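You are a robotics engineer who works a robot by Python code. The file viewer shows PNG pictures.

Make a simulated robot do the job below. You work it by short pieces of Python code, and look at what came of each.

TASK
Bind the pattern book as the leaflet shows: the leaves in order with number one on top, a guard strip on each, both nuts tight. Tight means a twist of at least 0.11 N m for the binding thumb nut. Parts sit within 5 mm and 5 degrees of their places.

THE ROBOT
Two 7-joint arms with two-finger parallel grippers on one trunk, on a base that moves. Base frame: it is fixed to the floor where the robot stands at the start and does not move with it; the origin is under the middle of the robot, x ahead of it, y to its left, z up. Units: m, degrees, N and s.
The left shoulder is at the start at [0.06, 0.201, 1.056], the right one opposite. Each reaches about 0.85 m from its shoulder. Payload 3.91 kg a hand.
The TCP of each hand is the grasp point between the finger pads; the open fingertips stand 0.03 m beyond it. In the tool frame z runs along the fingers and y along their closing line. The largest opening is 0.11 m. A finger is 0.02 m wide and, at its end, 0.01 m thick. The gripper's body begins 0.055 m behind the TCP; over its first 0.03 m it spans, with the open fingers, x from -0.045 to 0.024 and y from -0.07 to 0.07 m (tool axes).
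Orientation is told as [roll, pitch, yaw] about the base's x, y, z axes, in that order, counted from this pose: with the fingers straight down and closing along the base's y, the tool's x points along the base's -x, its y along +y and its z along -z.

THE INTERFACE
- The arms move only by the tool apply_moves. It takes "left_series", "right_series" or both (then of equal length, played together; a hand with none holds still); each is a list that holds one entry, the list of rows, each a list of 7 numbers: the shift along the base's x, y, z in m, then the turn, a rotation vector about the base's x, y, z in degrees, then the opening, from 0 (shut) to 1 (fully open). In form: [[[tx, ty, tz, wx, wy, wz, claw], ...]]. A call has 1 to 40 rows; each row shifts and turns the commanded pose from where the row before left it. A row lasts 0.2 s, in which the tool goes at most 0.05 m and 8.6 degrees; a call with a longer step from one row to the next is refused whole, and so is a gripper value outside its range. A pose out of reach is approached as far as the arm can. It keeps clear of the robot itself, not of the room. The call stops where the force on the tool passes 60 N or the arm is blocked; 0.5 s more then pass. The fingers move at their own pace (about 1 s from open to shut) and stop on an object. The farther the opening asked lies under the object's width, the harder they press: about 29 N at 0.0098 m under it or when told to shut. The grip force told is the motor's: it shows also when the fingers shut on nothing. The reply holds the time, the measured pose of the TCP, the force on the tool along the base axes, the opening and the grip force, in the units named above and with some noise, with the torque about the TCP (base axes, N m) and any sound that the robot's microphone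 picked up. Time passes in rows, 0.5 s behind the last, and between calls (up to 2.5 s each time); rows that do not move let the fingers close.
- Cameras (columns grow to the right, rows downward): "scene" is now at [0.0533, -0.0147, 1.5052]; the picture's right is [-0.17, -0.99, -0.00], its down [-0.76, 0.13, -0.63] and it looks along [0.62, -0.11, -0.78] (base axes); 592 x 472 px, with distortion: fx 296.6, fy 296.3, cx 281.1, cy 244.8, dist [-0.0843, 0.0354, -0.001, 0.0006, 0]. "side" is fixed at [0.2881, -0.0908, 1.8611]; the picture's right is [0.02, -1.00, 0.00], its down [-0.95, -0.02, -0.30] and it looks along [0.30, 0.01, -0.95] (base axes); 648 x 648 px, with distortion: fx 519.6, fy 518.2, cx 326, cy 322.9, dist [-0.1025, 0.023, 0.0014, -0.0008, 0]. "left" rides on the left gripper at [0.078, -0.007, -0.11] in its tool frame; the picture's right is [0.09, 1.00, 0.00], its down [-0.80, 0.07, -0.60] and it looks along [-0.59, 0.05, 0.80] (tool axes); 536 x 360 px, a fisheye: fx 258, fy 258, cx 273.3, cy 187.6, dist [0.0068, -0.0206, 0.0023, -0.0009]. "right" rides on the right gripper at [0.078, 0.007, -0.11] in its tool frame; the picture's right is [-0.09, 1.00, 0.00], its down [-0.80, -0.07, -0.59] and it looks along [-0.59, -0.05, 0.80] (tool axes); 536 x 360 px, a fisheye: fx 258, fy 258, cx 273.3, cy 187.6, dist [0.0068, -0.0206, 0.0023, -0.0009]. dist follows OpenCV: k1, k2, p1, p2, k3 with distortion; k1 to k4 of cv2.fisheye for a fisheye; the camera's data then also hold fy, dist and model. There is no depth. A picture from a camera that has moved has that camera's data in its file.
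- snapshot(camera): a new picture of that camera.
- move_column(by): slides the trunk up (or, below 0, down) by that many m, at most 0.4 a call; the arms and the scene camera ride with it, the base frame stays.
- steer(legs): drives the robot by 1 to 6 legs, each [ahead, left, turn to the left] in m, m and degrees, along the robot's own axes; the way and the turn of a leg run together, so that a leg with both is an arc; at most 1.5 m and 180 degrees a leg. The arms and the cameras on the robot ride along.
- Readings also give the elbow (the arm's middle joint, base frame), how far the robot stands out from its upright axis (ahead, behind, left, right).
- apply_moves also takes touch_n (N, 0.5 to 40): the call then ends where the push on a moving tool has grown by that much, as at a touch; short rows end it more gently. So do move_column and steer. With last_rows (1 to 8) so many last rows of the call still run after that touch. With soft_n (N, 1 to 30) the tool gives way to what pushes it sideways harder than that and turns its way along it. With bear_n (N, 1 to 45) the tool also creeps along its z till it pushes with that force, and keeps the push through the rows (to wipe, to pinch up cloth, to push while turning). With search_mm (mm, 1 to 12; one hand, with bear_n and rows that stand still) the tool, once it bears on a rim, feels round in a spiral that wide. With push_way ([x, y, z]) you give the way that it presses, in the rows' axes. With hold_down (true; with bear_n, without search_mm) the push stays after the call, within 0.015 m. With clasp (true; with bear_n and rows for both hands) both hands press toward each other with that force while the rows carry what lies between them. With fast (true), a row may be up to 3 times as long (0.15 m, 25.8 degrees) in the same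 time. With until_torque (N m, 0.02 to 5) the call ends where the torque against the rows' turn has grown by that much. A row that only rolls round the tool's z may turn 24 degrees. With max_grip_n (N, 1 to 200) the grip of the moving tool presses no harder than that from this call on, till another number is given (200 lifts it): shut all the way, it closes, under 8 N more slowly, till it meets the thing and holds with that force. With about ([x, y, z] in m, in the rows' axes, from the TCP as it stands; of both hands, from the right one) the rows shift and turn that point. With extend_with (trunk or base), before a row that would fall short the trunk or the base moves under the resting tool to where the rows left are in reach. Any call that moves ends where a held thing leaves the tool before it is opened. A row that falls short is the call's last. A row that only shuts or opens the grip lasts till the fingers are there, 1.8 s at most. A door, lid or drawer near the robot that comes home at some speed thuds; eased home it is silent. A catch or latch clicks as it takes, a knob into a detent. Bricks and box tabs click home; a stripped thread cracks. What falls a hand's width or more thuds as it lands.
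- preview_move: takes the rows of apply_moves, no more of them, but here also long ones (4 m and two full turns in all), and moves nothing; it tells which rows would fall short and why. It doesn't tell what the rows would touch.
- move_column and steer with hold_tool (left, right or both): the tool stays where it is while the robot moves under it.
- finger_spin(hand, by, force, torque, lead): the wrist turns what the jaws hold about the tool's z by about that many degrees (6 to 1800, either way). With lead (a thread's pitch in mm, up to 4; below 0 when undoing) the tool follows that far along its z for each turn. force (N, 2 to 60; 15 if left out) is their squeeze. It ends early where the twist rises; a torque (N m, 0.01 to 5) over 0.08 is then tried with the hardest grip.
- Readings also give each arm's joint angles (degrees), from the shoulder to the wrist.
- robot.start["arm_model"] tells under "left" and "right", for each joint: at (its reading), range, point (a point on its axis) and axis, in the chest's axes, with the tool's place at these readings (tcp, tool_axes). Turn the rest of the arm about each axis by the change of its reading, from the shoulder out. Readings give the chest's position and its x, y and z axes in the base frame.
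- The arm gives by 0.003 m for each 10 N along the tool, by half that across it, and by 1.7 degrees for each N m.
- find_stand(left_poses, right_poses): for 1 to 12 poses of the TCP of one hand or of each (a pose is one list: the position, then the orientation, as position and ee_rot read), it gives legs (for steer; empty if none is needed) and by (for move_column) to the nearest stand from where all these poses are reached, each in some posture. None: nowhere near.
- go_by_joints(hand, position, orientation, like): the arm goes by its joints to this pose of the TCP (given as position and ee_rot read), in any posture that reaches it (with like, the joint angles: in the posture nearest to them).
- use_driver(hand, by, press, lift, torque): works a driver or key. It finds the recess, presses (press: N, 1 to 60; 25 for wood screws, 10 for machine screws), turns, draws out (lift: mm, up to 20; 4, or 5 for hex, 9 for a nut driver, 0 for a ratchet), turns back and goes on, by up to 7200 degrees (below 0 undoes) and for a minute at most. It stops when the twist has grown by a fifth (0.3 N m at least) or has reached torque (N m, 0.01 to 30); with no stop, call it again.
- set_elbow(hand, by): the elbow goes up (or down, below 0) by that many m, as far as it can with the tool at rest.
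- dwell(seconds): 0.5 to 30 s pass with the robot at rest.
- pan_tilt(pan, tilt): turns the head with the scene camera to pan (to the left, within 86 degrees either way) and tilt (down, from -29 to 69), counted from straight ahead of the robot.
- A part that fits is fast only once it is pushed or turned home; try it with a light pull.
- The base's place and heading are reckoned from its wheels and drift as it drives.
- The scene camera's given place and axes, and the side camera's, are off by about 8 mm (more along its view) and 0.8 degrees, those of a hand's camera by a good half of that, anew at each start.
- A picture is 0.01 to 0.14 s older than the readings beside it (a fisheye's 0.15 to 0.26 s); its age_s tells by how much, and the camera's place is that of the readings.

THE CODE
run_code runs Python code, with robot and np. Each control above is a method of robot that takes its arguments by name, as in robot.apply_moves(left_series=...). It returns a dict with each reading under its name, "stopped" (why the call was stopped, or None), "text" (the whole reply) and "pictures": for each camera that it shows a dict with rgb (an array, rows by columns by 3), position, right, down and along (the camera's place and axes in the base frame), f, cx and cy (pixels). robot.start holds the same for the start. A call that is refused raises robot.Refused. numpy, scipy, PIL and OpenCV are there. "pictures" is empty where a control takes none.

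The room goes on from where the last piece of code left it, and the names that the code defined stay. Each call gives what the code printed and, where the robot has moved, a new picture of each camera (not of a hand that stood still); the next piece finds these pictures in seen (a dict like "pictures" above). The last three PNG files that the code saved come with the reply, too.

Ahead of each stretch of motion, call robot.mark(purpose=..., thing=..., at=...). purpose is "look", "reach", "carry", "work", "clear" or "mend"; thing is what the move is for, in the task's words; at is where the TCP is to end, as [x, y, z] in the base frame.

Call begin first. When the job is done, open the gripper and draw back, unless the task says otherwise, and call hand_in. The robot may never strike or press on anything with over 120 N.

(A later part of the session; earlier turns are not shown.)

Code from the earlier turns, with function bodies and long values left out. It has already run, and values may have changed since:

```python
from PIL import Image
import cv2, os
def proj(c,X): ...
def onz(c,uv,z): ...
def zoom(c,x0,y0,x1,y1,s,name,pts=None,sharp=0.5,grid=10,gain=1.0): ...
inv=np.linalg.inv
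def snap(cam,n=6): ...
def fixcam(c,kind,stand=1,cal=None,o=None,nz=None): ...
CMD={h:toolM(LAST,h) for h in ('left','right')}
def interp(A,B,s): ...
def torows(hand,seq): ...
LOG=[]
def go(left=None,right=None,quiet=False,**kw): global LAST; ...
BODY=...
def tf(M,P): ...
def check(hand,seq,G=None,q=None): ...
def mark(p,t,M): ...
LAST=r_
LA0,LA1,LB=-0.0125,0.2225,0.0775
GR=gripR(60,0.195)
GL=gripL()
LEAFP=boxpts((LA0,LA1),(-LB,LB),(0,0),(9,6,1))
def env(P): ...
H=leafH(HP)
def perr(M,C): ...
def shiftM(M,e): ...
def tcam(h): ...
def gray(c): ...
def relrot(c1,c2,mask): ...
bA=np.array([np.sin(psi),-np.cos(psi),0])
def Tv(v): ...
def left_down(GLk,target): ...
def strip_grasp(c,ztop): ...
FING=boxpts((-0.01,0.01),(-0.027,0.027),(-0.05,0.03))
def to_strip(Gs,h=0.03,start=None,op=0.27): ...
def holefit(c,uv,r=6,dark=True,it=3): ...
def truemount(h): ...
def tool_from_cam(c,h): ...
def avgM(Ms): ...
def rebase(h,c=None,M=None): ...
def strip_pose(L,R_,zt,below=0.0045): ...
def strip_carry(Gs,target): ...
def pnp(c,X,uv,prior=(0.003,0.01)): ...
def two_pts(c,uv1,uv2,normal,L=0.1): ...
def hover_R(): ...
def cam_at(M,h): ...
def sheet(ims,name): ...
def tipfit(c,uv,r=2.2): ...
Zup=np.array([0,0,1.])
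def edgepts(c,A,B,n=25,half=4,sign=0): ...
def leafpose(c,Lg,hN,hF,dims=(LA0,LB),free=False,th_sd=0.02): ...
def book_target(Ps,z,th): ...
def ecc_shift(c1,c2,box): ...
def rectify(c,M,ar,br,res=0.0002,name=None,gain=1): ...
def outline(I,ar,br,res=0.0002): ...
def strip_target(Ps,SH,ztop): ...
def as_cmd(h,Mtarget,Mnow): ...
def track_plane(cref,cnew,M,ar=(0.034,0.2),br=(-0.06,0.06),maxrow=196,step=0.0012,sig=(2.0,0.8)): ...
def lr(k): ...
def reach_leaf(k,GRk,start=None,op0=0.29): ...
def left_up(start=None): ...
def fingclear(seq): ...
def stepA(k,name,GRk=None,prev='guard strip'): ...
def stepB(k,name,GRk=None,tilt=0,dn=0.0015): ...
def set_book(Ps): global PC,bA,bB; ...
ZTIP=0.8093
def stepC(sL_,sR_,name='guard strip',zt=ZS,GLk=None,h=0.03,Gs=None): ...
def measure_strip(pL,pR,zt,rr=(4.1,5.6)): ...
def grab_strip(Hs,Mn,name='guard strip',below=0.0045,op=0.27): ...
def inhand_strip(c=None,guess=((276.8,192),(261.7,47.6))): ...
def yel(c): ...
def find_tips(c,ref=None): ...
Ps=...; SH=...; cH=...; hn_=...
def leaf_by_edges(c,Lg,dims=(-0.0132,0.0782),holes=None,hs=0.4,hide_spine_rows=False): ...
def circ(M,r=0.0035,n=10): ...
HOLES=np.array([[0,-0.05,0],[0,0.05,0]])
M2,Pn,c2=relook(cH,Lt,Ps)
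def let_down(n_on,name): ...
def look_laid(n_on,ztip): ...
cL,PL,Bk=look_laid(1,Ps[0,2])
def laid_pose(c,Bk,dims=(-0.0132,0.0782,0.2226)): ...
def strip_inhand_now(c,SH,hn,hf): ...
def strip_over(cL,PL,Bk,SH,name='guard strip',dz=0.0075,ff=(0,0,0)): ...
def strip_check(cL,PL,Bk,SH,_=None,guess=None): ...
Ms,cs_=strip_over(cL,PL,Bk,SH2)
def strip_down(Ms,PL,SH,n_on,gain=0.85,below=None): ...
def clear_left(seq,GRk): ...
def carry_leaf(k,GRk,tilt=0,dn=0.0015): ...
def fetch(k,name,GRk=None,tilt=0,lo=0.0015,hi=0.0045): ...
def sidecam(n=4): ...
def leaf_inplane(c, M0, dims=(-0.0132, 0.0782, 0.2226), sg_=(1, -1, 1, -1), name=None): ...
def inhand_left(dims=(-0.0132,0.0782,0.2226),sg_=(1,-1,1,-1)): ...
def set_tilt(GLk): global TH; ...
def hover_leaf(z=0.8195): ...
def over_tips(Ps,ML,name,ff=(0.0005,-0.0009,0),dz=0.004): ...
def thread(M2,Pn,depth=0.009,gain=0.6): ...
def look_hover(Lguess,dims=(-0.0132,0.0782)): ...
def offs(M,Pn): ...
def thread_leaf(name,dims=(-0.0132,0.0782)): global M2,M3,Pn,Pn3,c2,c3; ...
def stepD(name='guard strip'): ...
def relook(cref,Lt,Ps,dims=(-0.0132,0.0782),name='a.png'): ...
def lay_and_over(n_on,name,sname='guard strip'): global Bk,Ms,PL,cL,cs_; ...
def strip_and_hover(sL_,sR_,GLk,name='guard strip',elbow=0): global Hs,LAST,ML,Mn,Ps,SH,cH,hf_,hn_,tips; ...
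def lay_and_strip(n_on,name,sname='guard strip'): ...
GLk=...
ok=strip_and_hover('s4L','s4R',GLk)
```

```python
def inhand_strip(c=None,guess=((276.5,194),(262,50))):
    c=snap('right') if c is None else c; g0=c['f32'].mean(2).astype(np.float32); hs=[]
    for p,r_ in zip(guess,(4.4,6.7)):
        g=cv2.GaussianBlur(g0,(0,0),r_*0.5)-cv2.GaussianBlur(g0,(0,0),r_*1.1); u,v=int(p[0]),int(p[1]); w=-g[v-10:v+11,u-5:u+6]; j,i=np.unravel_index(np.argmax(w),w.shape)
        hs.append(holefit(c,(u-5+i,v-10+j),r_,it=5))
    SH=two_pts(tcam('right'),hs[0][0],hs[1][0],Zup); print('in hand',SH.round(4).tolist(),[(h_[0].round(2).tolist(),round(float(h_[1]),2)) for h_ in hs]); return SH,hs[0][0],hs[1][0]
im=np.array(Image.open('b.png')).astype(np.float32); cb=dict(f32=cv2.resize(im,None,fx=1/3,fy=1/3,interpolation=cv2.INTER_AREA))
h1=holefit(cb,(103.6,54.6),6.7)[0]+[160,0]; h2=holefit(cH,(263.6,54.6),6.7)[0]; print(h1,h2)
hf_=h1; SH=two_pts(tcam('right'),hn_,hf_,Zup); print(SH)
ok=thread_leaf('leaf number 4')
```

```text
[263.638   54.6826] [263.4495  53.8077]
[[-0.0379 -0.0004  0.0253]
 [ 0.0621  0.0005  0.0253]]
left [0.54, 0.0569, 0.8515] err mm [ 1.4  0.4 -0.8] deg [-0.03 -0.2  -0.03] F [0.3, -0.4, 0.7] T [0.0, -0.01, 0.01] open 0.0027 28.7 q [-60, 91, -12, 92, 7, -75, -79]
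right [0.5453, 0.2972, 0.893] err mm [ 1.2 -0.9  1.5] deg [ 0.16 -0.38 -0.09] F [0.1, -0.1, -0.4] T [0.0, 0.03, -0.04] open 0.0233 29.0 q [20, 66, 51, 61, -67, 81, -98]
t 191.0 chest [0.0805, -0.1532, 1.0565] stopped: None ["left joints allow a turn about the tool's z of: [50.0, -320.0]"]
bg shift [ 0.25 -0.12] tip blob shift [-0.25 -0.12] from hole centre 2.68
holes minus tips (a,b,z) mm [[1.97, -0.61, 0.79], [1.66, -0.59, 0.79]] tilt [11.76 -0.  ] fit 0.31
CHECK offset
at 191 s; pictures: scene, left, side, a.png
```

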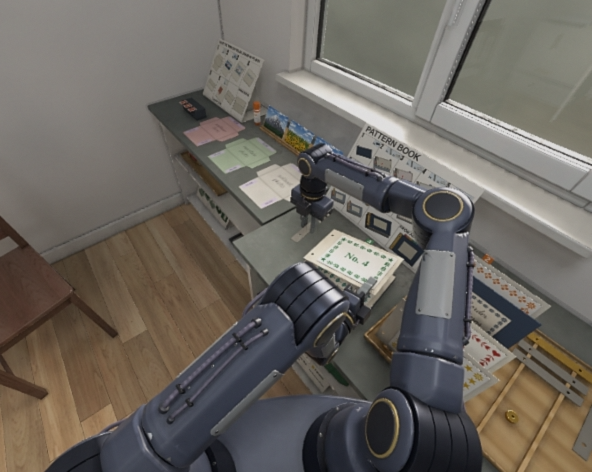

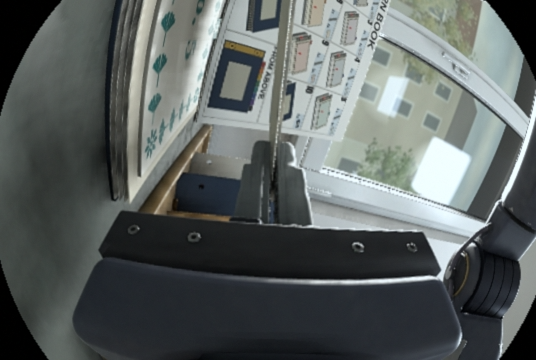

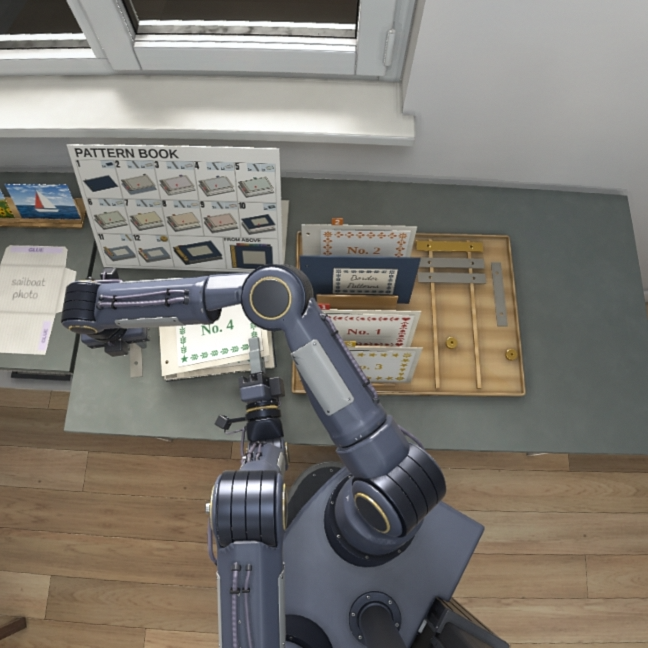

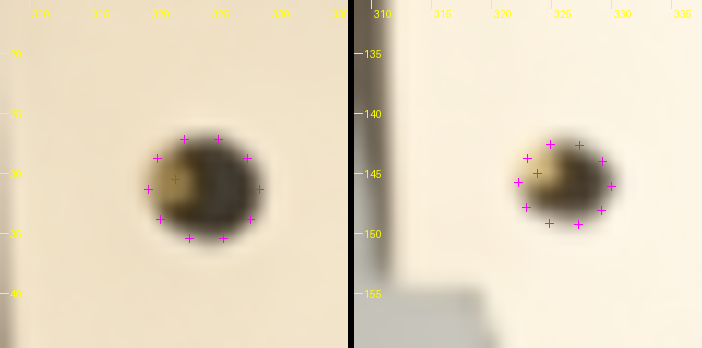

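```python
def thread(M2,Pn,depth=0.009,gain=0.75):
    Gin=inv(M2)@CMD['left']; zt=Pn[0,2]; Hn=tf(M2,HOLES); Pt=Hn+(Pn-Hn)*gain; th0=np.degrees(np.arcsin(M2[2,0]))
    L1_=book_target(Pt,min(zt+0.003,M2[2,3]+0.0003),th0); Lt=book_target(Pt,zt-depth,th0+0.2)
    sL=[(interp(M2,L1_,0.6)@Gin,0),(L1_@Gin,0)]+[(interp(L1_,Lt,s)@Gin,0) for s in (0.15,0.33,0.55,0.8,1,1)]
    print('TCP z',sL[-1][0][2,3],'body clearance',env(tf(sL[-1][0],BODY)).round(4)); go(left=sL); return book_target(Pn,zt-depth,th0+0.2)
Lt=thread(M2,Pn,gain=0.85); M3,Pn3,c3=relook(cH,Lt,Ps,name='b.png')
over_tips.__defaults__=((-0.0001,0.0007,0),0.0048)
```

```text
TCP z 0.8431619308251507 body clearance [0.0189 0.0072 0.2674]
left [0.5386, 0.0599, 0.8421] err mm [ 0.3  1.5 -1.1] deg [ 0.28 -0.25 -0.05] F [-0.3, -1.6, 0.2] T [-0.01, 0.01, -0.09] open 0.0027 28.7 q [-60, 92, -12, 91, 7, -76, -78]
right [0.5453, 0.2971, 0.8931] err mm [ 1.2 -1.   1.6] deg [ 0.16 -0.38 -0.09] F [0.3, -0.4, -0.5] T [-0.02, 0.01, 0.0] open 0.0233 29.1 q [20, 66, 51, 61, -67, 81, -98]
t 193.1 chest [0.0805, -0.1533, 1.0565] stopped: None ["left joints allow a turn about the tool's z of: [50.0, -320.0]"]
bg shift [ 0.22 -0.11] tip blob shift [-2.08 -0.21] from hole centre 2.17
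holes minus tips (a,b,z) mm [[-1.53, -0.68, -9.03], [-1.96, -0.67, -8.98]] tilt [12.09  0.03] fit 0.46
at 194 s; pictures: scene, left, side, b.png
```

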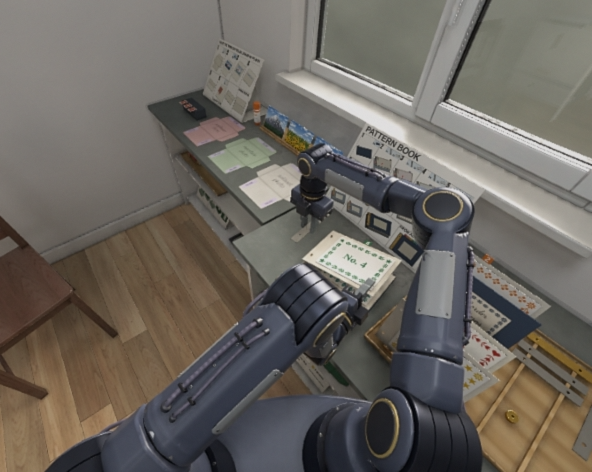

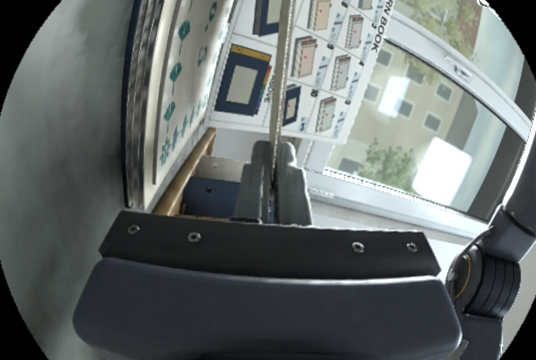

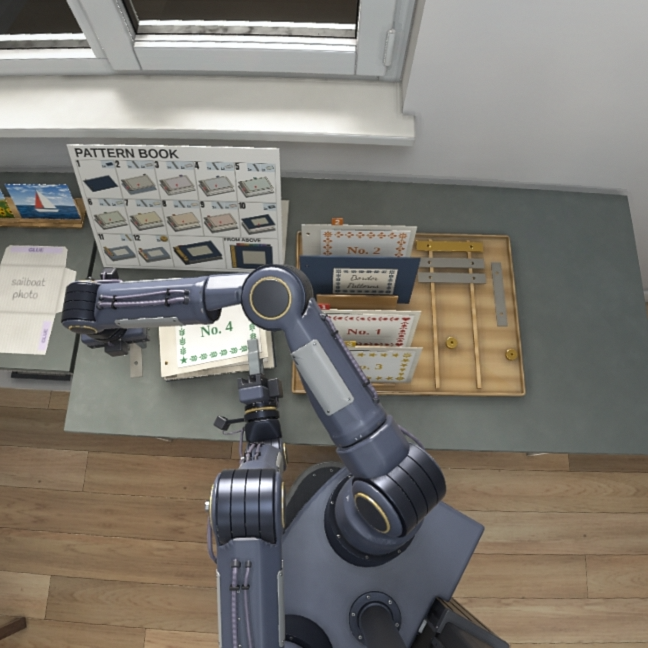

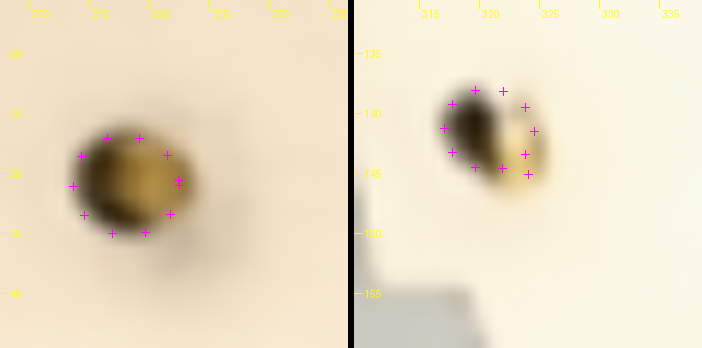

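```python
ok=lay_and_strip(4,'leaf number 4')
```

```text
opening 0.8126517778321096
left [0.484, 0.0483, 0.8435] err mm [-0.1 -0.8  0.3] deg [ 0.05 -0.09 -0.09] F [0.0, 0.0, 0.1] T [-0.01, -0.02, -0.01] open 0.0894 0.1 q [-61, 90, -12, 102, 7, -85, -77]
right [0.5453, 0.2972, 0.893] err mm [ 1.2 -0.9  1.5] deg [ 0.16 -0.38 -0.09] F [-0.3, -0.5, 0.4] T [0.02, 0.03, 0.0] open 0.0233 28.7 q [20, 67, 51, 61, -67, 81, -98]
t 198.0 chest [0.0804, -0.1532, 1.0565] stopped: None ["left joints allow a turn about the tool's z of: [50.0, -330.0]"]
tips [[323.4, 144.36], [320.47, 30.72]] [[0.5258, 0.25, 0.8095], [0.6239, 0.2674, 0.8095]] z by spacing 0.8088
below tips 30.5 expected 28.1 offset [-0.1 -1.2] yaw -1.37 tilt [0.4  0.01] 0.69
left [0.4841, 0.0486, 0.8437] err mm [ 0.  -0.5  0.5] deg [ 0.05 -0.09 -0.09] F [-0.9, 0.0, -1.5] T [0.01, -0.02, -0.02] open 0.0894 0.1 q [-61, 90, -12, 102, 7, -85, -77]
right [0.5623, 0.2576, 0.8407] err mm [ 0.4  0.7 -0.1] deg [ 0.28 -0.56 -0.34] F [0.3, 0.6, -0.4] T [-0.04, -0.02, 0.03] open 0.0233 29.1 q [28, 67, 50, 70, -70, 75, -98]
t 199.8 chest [0.0805, -0.1533, 1.0564] stopped: None ["right joints allow a turn about the tool's z of: [310.0, -70.0]"]
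tips minus holes (tool) mm [[-0.0, 1.06, 6.57], [-0.36, 0.77, 6.84]] rms 0.28 adj [-0.3  1.6 -0.7] [ 0.04 -0.03 -0.02]
left [0.484, 0.0483, 0.8435] err mm [-0.1 -0.8  0.3] deg [ 0.16 -0.17  0.03] F [0.0, -0.4, 0.5] T [-0.02, 0.0, -0.03] open 0.0894 0.1 q [-61, 91, -12, 102, 7, -85, -77]
right [0.5621, 0.2569, 0.8177] err mm [0.2 0.7 5. ] deg [ 0.34 -0.51 -0.25] F [-1.5, -3.3, 8.0] T [-0.04, -0.25, -0.1] open 0.0233 29.2 q [28, 69, 49, 70, -71, 72, -98]
t 201.8 chest [0.081, -0.154, 1.0547] stopped: None ["right joints allow a turn about the tool's z of: [310.0, -70.0]"]
at 202 s; pictures: scene, right, left, side, c.png, a.png, b.png
```

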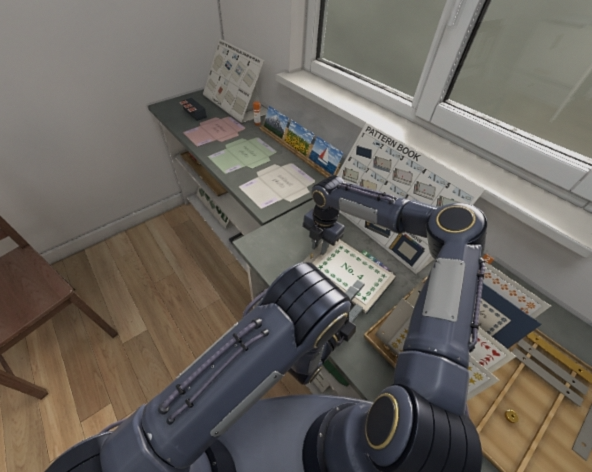

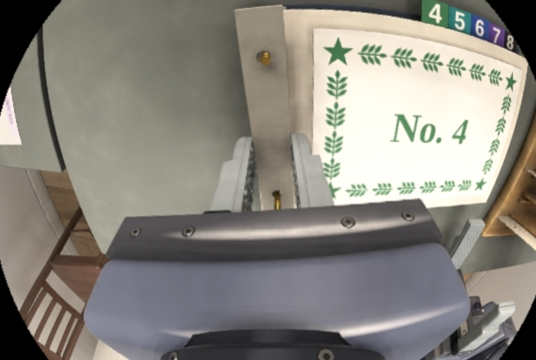

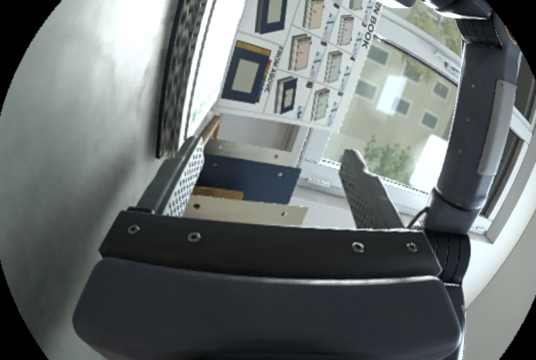

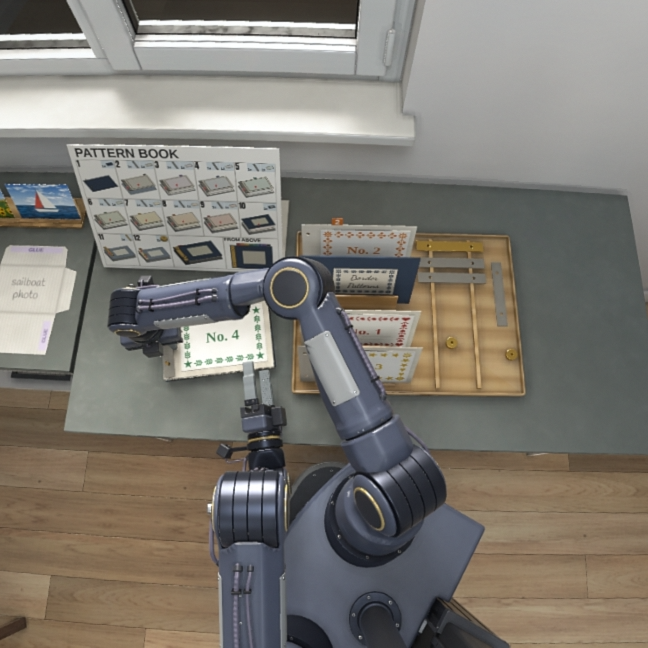

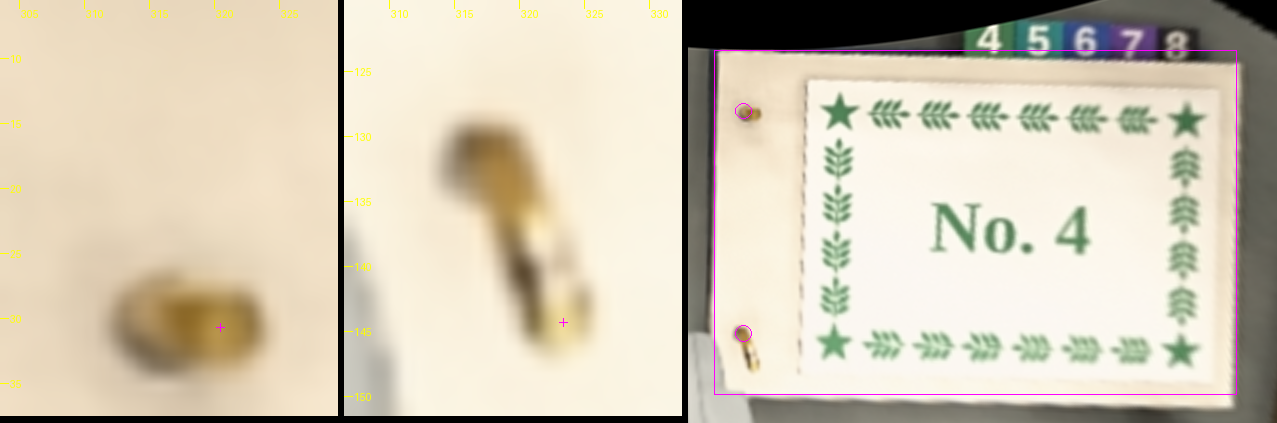

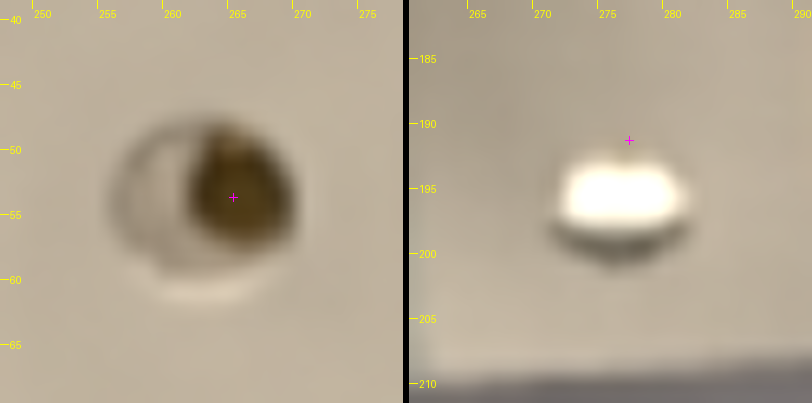

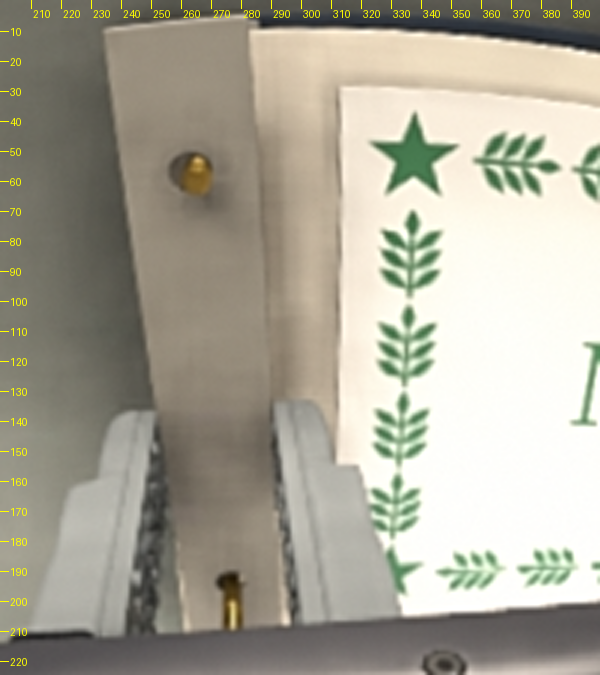

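```python
import inspect
c=snap('right',3)
import PIL.Image as I
I.fromarray(c['rgb']).resize((1072,720),I.LANCZOS).save('a.png')
c2=snap('left',3)
I.fromarray(c2['rgb']).resize((1072,720),I.LANCZOS).save('b.png')
```

```text
at 202 s; pictures: a.png, b.png
```

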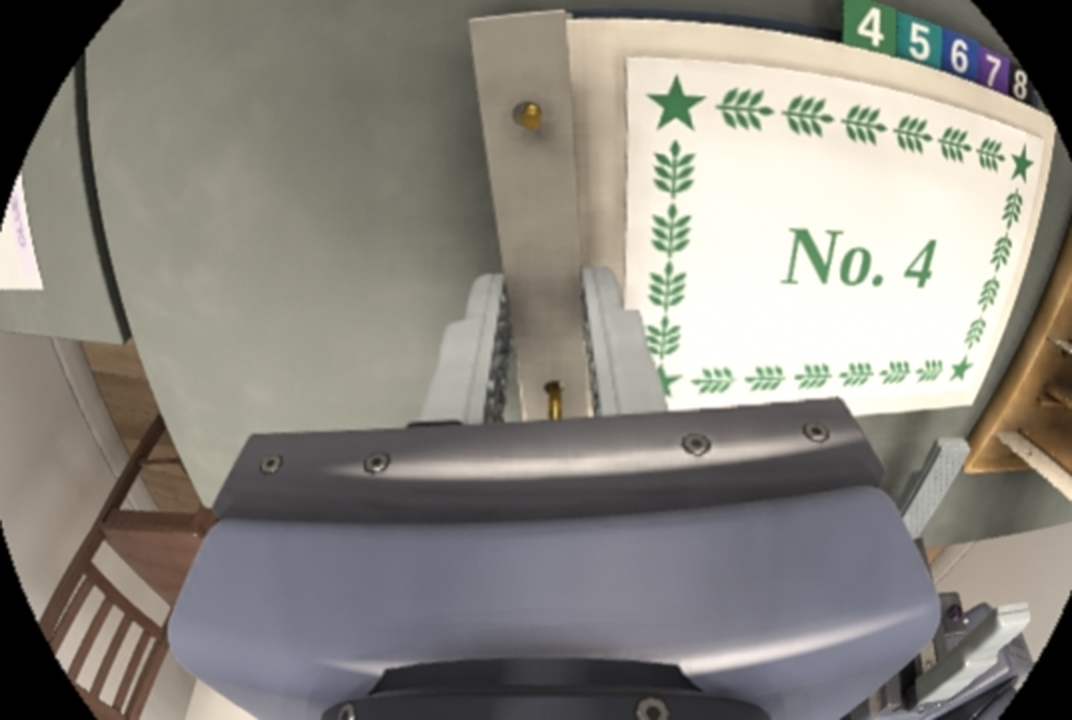

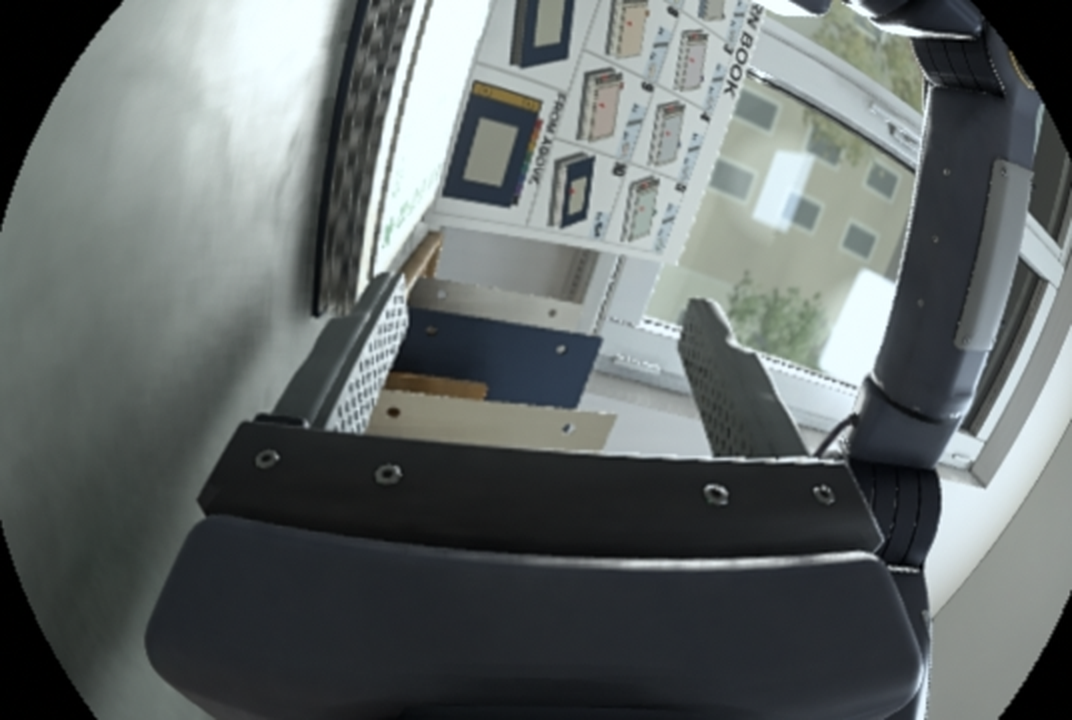

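```python
for t,cm,r in LOG[-22:]:
    print(round(t,1),'cmdR',cm['right'][:3,3].round(4),'pos',np.round(r['right_position'],4) if 'right_position' in r else [k for k in r], 'F',np.round(r['right_contact_force'],1), 'op',r['right_opening'])
print(LAST['text'])
cs=snap('side',3); zoom(cs,60,130,260,330,5,'a.png')
cc=snap('scene',3); I.fromarray(cc['rgb']).resize((1184,944),I.LANCZOS).save('b.png')
zoom(c2,130,0,260,170,6,'c.png')
print(SH)
```

```text
124.3 cmdR [0.5588 0.2549 0.8044] pos [0.5592 0.2544 0.8041] F [-0.7 -0.1  0.1] op 0.0317
131.1 cmdR [ 0.8295 -0.2314  0.9141] pos [ 0.8292 -0.2309  0.9135] F [-0.7 -0.9  0.2] op 0.0027
137.4 cmdR [ 0.6678 -0.003   1.0338] pos [ 0.668  -0.0014  1.0333] F [ 0.6 -0.7 -1.5] op 0.0027
142.8 cmdR [ 0.6685 -0.3522  0.8332] pos [ 0.6686 -0.3509  0.833 ] F [ 0.  -0.3  0. ] op 0.0294
145.5 cmdR [ 0.6662 -0.3537  0.8045] pos [ 0.666  -0.3544  0.8045] F [ 0.  -0.1 -0.4] op 0.0229
151.2 cmdR [0.5436 0.2996 0.8915] pos [0.546  0.3004 0.8909] F [ 0.4 -1.2 -0.2] op 0.0229
152.9 cmdR [0.5436 0.2996 0.8915] pos [0.5459 0.3003 0.8911] F [-0.9 -0.1  0.1] op 0.0229
154.5 cmdR [0.5436 0.2996 0.8915] pos [0.5459 0.3004 0.891 ] F [-0.1  1.3 -1.1] op 0.0229
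158.6 cmdR [0.5436 0.2996 0.8915] pos [0.5459 0.3004 0.891 ] F [-0.4  0.4 -0.8] op 0.0229
160.5 cmdR [0.5598 0.2538 0.8429] pos [0.5618 0.2529 0.8438] F [ 0.5 -1.1 -0.4] op 0.0229
162.6 cmdR [0.5599 0.2551 0.8081] pos [0.5605 0.2545 0.8092] F [-0.5 -0.6 -0.4] op 0.0229
163.4 cmdR [0.5599 0.2551 0.8081] pos [0.5625 0.2546 0.8087] F [ 0.4 -0.5 -0.4] op 0.0321
170.0 cmdR [ 0.6839 -0.2336  0.9141] pos [ 0.6851 -0.2335  0.913 ] F [-1.7 -0.3  1. ] op 0.0025
176.1 cmdR [ 0.6678 -0.003   1.0338] pos [ 0.6684 -0.002   1.033 ] F [ 0.8 -0.4 -3.3] op 0.0024
181.7 cmdR [ 0.7076 -0.3516  0.8332] pos [ 0.7085 -0.3512  0.8326] F [ 0.   0.5 -0.6] op 0.0295
183.8 cmdR [ 0.706  -0.3536  0.8042] pos [ 0.7075 -0.3547  0.804 ] F [ 1.1 -0.8  0. ] op 0.0233
189.5 cmdR [0.5441 0.2981 0.8915] pos [0.5453 0.2972 0.8926] F [-0.2 -0.3  0.3] op 0.0233
191.0 cmdR [0.5441 0.2981 0.8915] pos [0.5453 0.2972 0.893 ] F [ 0.1 -0.1 -0.4] op 0.0233
193.1 cmdR [0.5441 0.2981 0.8915] pos [0.5453 0.2971 0.8931] F [ 0.3 -0.4 -0.5] op 0.0233
198.0 cmdR [0.5441 0.2981 0.8915] pos [0.5453 0.2972 0.893 ] F [-0.3 -0.5  0.4] op 0.0233
199.8 cmdR [0.5619 0.2569 0.8408] pos [0.5623 0.2576 0.8407] F [ 0.3  0.6 -0.4] op 0.0233
201.8 cmdR [0.5619 0.2562 0.8127] pos [0.5621 0.2569 0.8177] F [-1.5 -3.3  8. ] op 0.0233
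time_s: 201.8
left_position: [0.484, 0.0483, 0.8435]
left_ee_rot: [90.2, -12.0, -80.3]
left_contact_force: [0.0, -0.4, 0.5]
left_wrist_torque: [-0.02, 0.0, -0.03]
left_opening: 0.0894
left_grasp_force: 0.1
left_joint angles: [-60.6, 90.6, -11.5, 102.0, 7.3, -85.3, -77.3]
left_elbow: [0.2556, 0.0071, 1.1527]
right_position: [0.5621, 0.2569, 0.8177]
right_ee_rot: [-0.3, 0.1, -169.4]
right_contact_force: [-1.5, -3.3, 8.0]
right_wrist_torque: [-0.04, -0.25, -0.1]
right_opening: 0.0233
right_grasp_force: 29.2
right_joint angles: [27.8, 69.3, 48.6, 69.6, -71.4, 72.1, -97.6]
right_elbow: [0.5738, -0.0415, 1.1182]
right joints allow a turn about the tool's z of: [310.0, -70.0]
trunk travel left (down, up): [-0.5, 0.09]
robot x, y, heading: [0.0781, -0.1527, 61.2]
stands out: [0.661, 0.287, 0.295, 0.462]
chest position: [0.081, -0.154, 1.0547]
chest axes: [[0.4825, 0.8759, -0.0014], [-0.8759, 0.4825, 0.0012], [0.0017, 0.0006, 1.0]]
head pan, tilt: [-9.6, 50.8]
[[-0.0379 -0.0004  0.0253]
 [ 0.0621  0.0005  0.0253]]
at 202 s; pictures: a.png, b.png, c.png
```

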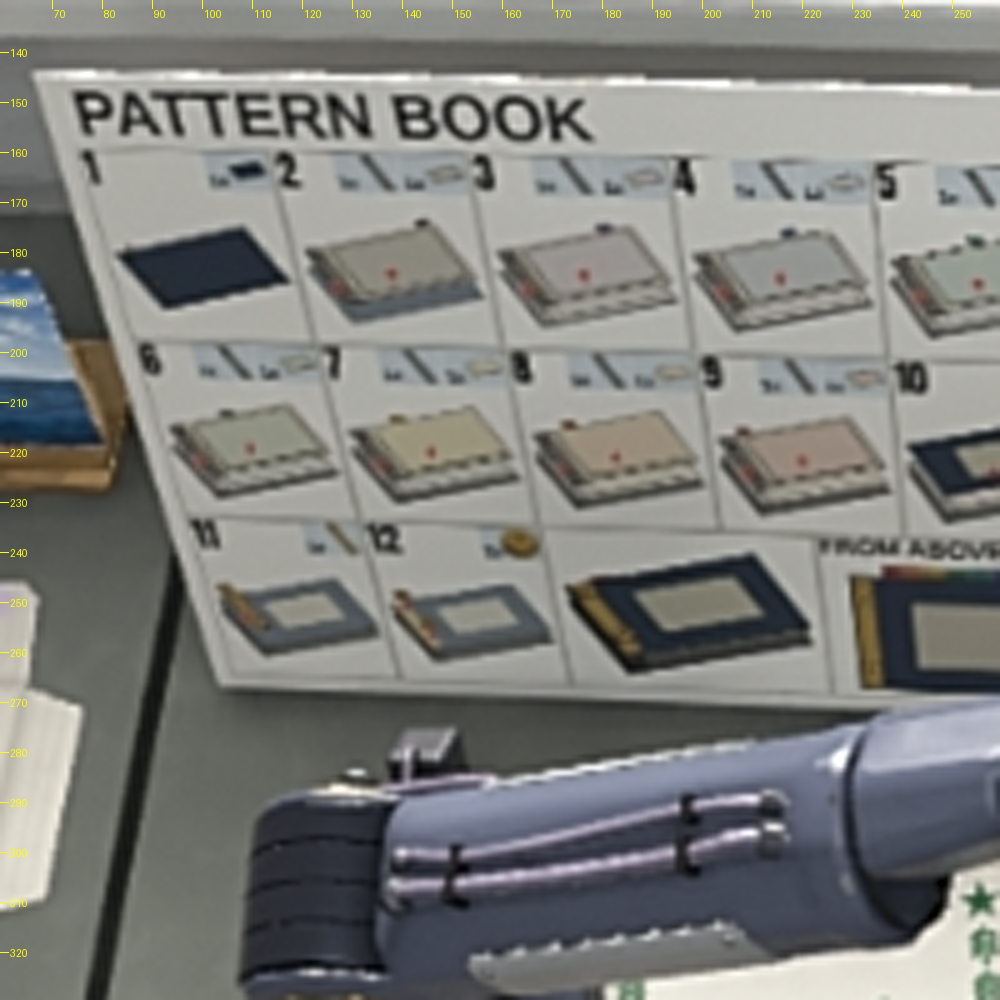

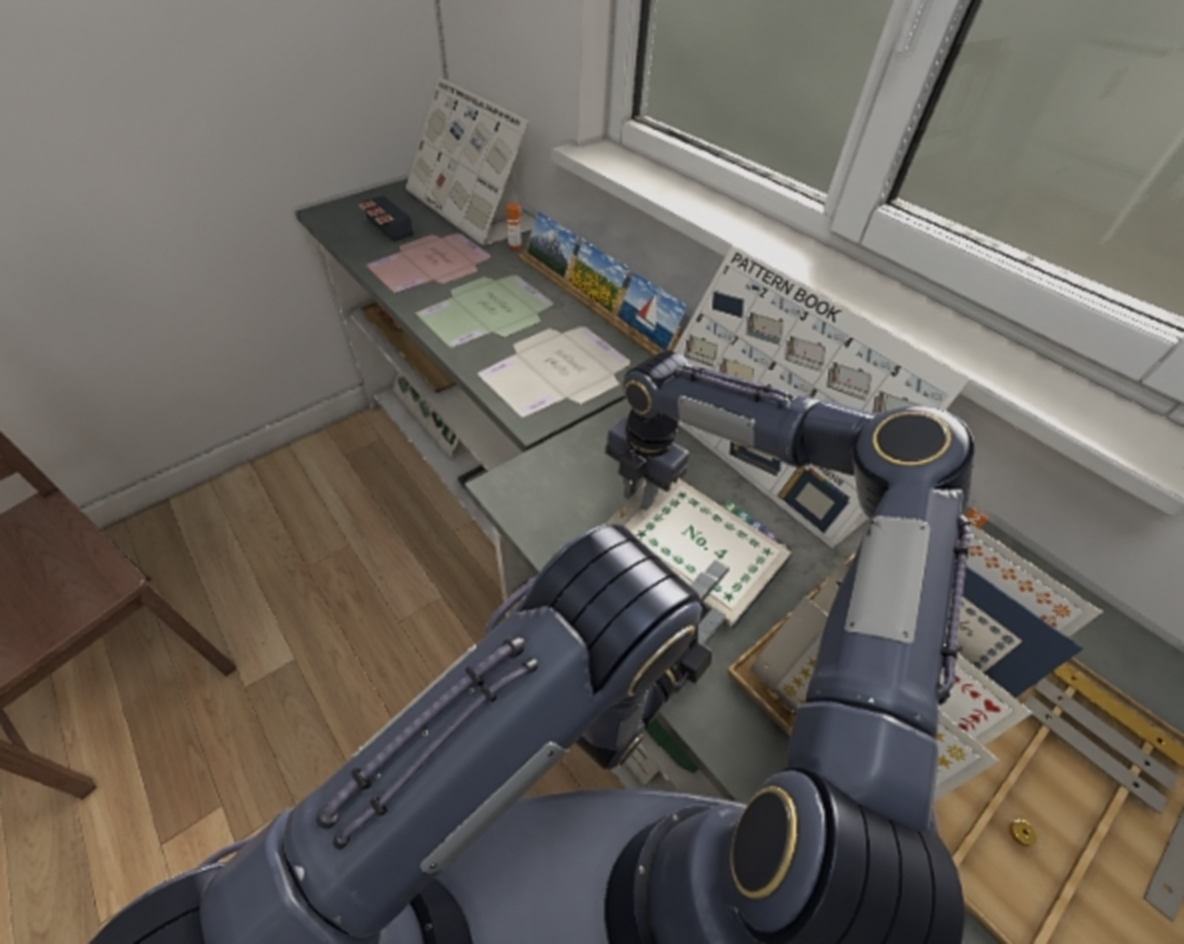

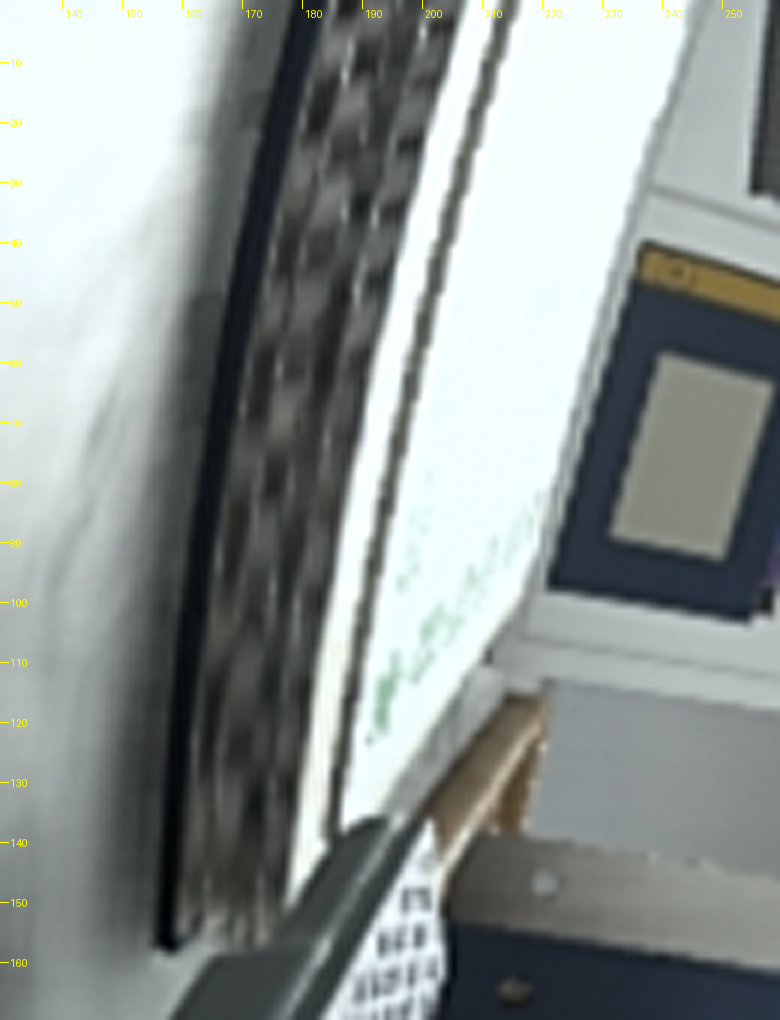

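```python
del I
c=fixcam(snap('right',6),'right')
cc,p,rms,n=track_plane(cL,c,Bk); M=tool_from_cam(cc,'right')
print('adj',(p[:3]*1000).round(1),np.degrees(p[3:6]).round(2),rms,n)
print('tips in tool',(tf(inv(M),PL)*1000).round(1),'SH',SH*1000,'leaf in tool',tf(inv(M),[Bk[:3,3]])*1000)
pr=proj(cc,PL); hp=proj(tcam('right'),SH); print(pr,hp)
sheet([zoom(cs_,225,0,305,220,5,None,grid=10,sharp=0.3,pts=hp,gain=1.2),zoom(c,225,0,305,220,5,None,grid=10,sharp=0.3,pts=np.r_[hp,pr],gain=1.2)],'a.png')
sheet([zoom(cs_,255,175,300,215,12,None,grid=10,sharp=0.3,pts=hp,gain=1.2),zoom(c,255,175,300,215,12,None,grid=10,sharp=0.3,pts=np.r_[hp,pr],gain=1.2)],'b.png')
```

```text
adj [1.4 0.8 0.3] [ 0.13  0.05 -0.05] 0.5337629823813859 13394
tips in tool [[-38.2   0.4   7.9]
 [ 61.4   1.3   8.1]] SH [[-37.8732  -0.4398  25.3401]
 [ 62.1229   0.4514  25.3401]] leaf in tool [[11.5484  0.9484 34.1881]]
[[277.6754 213.2763]
 [264.125   60.2085]] [[276.1848 196.9082]
 [263.638   54.6826]]
at 202 s; pictures: a.png, b.png
```

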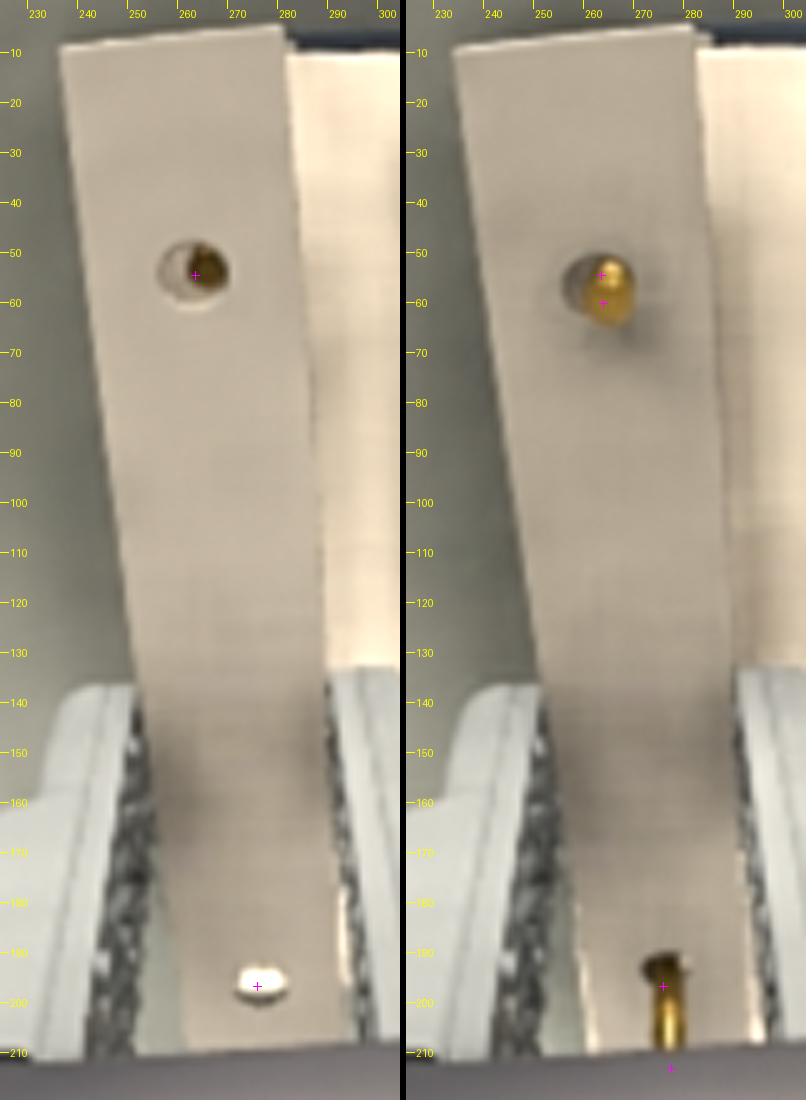

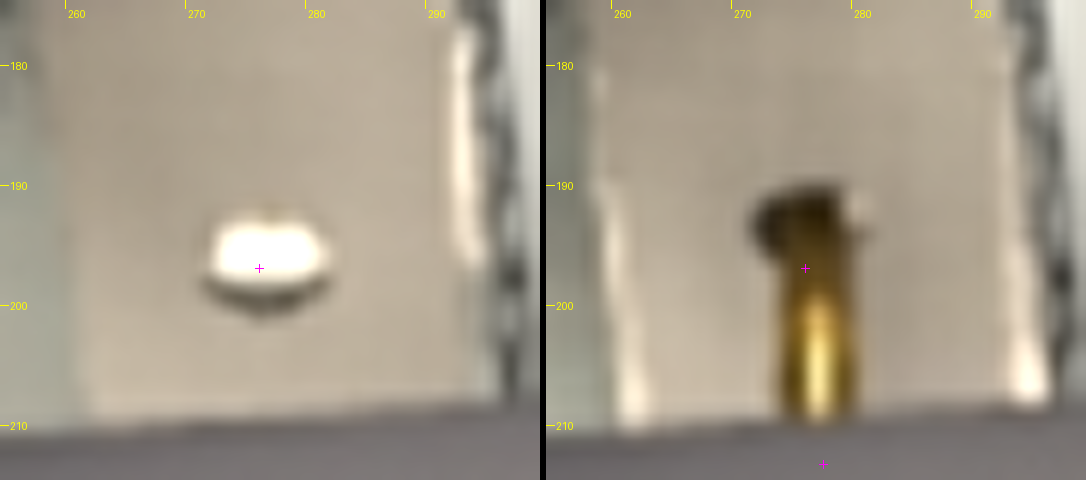

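```python
Tg=Tv(bA*0.0012+Zup*0.001)@CMD['right']; mark('carry','guard strip',Tg)
r=go(right=[(interp(CMD['right'],Tg,0.6),0),(Tg,0),(Tg,0)]+[(Tg,0.29)])
c=snap('right',4); zoom(c,200,0,400,225,4,'a.png')
```

```text
left [0.4842, 0.0485, 0.8438] err mm [ 0.1 -0.6  0.6] deg [ 0.13  0.03 -0.01] F [0.3, 1.0, 0.1] T [-0.01, -0.01, -0.03] open 0.0894 0.0 q [-61, 90, -12, 102, 7, -85, -77]
right [0.564, 0.2558, 0.815] err mm [1.9 0.7 1.3] deg [ 0.07 -0.15 -0.05] F [0.3, -0.2, -0.3] T [0.03, 0.0, -0.01] open 0.0321 0.0 q [28, 69, 49, 70, -71, 72, -98]
t 203.4 chest [0.0803, -0.1543, 1.0557] stopped: None ['left_mean force: [0.01, -0.11, 0.26]', 'right_mean force: [0.24, 0.24, 0.42]', "right joints allow a turn about the tool's z of: [310.0, -70.0]"]
at 203 s; pictures: scene, right, side, a.png
```

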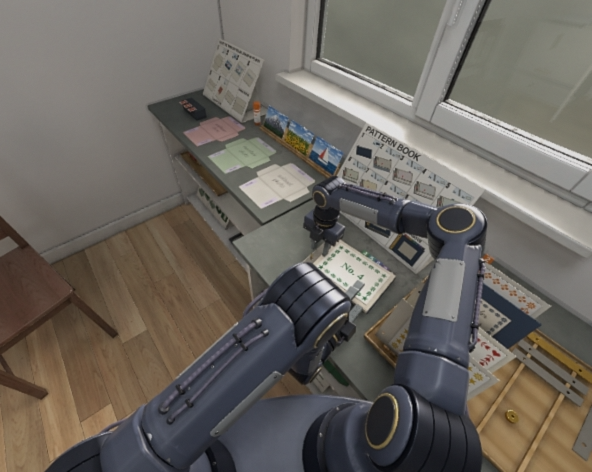

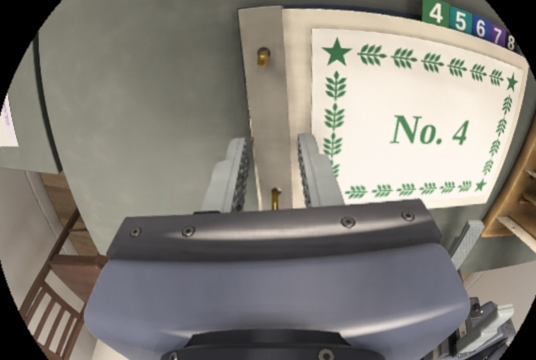

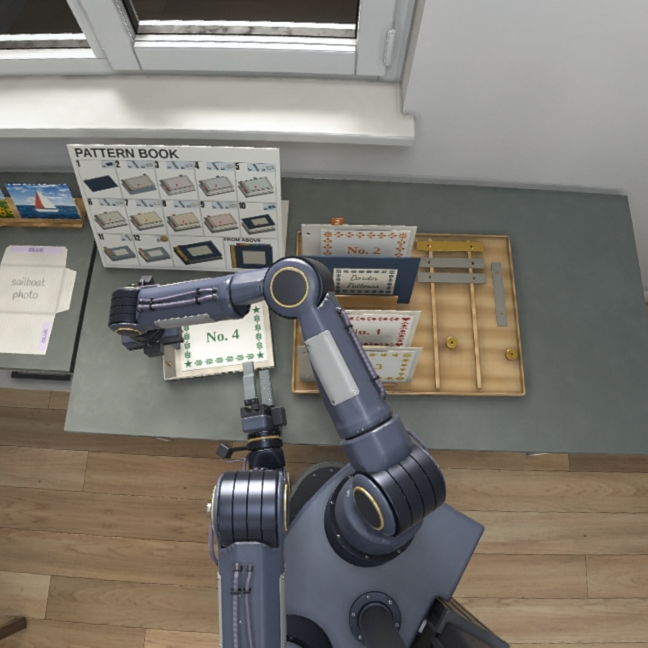

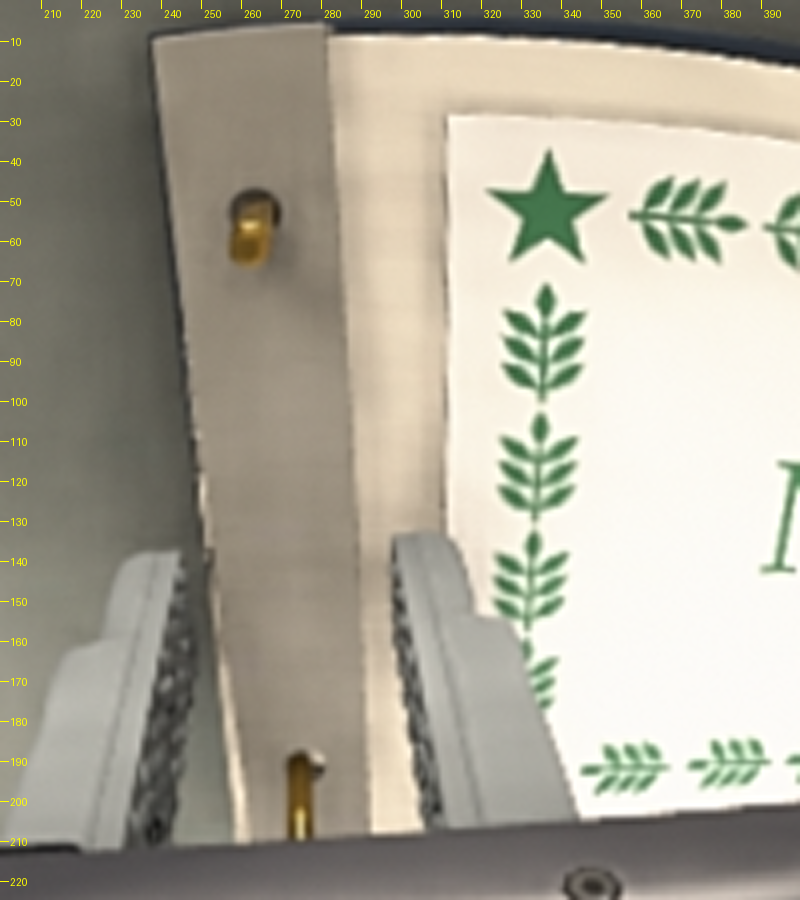

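```python
c=fixcam(c,'right'); cc,p,rms,n=track_plane(cL,c,Bk); M=tool_from_cam(cc,'right')
print('tips in tool',(tf(inv(M),PL)*1000).round(1))
hs=two_pts(tcam('right'),np.array([276.2,190.6]),np.array([263.4,52.2]),Zup); print(hs*1000)
# width check of the strip at the far end
for z in (0.03,0.034,0.038):
    q=onz(tcam('right'),np.array([[237.5,9.5],[281,5.2]]),z); print(z,np.linalg.norm(q[0]-q[1]))
q=onz(tcam('right'),np.array([[236.5,8.5],[281.3,4.6]]),0.0253); print('ref',np.linalg.norm(q[0]-q[1]))
```

```text
tips in tool [[-38.3  -0.8   5.1]
 [ 61.3  -0.1   4.4]]
[[-37.1907  -0.3278  32.0375]
 [ 62.8083   0.1335  32.0375]]
0.03 0.023841095584096354
0.034 0.02446931045320941
0.038 0.025097525322322463
ref 0.02376021284408289
at 203 s; pictures: none, as the robot has not moved
```

```python
print(H.round(3)); print(FING.min(0),FING.max(0),BODY.min(0),BODY.max(0),LEAFP.min(0),LEAFP.max(0))
from scipy.spatial import cKDTree
def left_pts(op=0.4):
    w=op*0.055
    f=np.array([[x,s*(w+y),z] for x in (-0.01,0,0.01) for s in (-1,1) for y in (0,0.01) for z in np.linspace(-0.055,0.03,12)])
    return tf(H@GL,np.r_[f,BODY])
LP=np.array([[a,b,0] for a in np.linspace(LA0,LA1,40) for b in np.linspace(-LB,LB,28)])
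sB=carry_leaf(0,GR); tr=cKDTree(left_pts())
for M,_ in sB:
    Lm=M@inv(GR); print(Lm[:3,3].round(3),'left',tr.query(tf(Lm,LP))[0].min().round(3),'env',env(tf(Lm,LP)).round(3))
sA=reach_leaf(0,GR); q,out=check('right',sA); q,out=check('right',sB,GR,q)
print(robot.preview_move(right_series=[torows('right',sA[:40])])['text'])
```

```text
[[-0.578  0.792 -0.197  0.722]
 [-0.796 -0.495  0.348  0.185]
 [ 0.178  0.358  0.916  0.972]
 [ 0.     0.     0.     1.   ]]
[-0.01  -0.027 -0.05 ] [0.01  0.027 0.03 ] [-0.045 -0.07  -0.25 ] [ 0.105  0.07  -0.055] [-0.0125 -0.0775  0.    ] [0.2225 0.0775 0.    ]
[ 0.52  -0.044  0.851] left 0.071 env [-0.005  0.013  0.258]
[ 0.524 -0.044  0.871] left 0.071 env [-0.004  0.033  0.266]
[ 0.529 -0.044  0.894] left 0.069 env [-0.003  0.056  0.274]
[ 0.535 -0.044  0.918] left 0.069 env [-0.003  0.081  0.283]
[ 0.541 -0.044  0.945] left 0.069 env [-0.002  0.108  0.293]
[ 0.546 -0.044  0.973] left 0.07 env [-0.001  0.135  0.304]
[ 0.553 -0.043  1.007] left 0.071 env [0.001 0.169 0.318]
[ 0.566 -0.038  1.033] left 0.063 env [0.021 0.195 0.321]
[ 0.592 -0.023  1.038] left 0.04 env [0.027 0.2   0.304]
[ 0.626 -0.004  1.039] left 0.023 env [0.03  0.203 0.278]
[0.663 0.017 1.039] left 0.038 env [0.035 0.208 0.249]
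[0.696 0.036 1.038] left 0.059 env [0.041 0.214 0.214]
[0.72  0.056 1.034] left 0.067 env [0.044 0.215 0.182]
[0.736 0.078 1.028] left 0.064 env [0.047 0.214 0.153]
[0.746 0.102 1.019] left 0.053 env [0.052 0.212 0.125]
[0.756 0.126 1.009] left 0.04 env [0.061 0.208 0.097]
[0.764 0.144 1.001] left 0.033 env [0.071 0.205 0.077]
[0.762 0.159 0.992] left 0.026 env [0.081 0.199 0.071]
[0.744 0.172 0.983] left 0.021 env [0.083 0.191 0.084]
[0.727 0.182 0.976] left 0.021 env [0.083 0.183 0.096]
[0.722 0.186 0.973] left 0.021 env [0.083 0.181 0.1  ]
right 24 rows; body clearance rack/table/leaflet [0.013 0.113 0.172] leaf [9. 9. 9.] ik err 0.0 margin 32.0 q end [  62.   10.  -26.  119.   27.   61. -133.]
right 21 rows; body clearance rack/table/leaflet [0.016 0.176 0.141] leaf [-0.004  0.013  0.071] ik err 0.0 margin 1.0 q end [ 57.  24.   3.  88.  49.  84. -40.]
every row is in reach
at 203 s; pictures: scene, side
```

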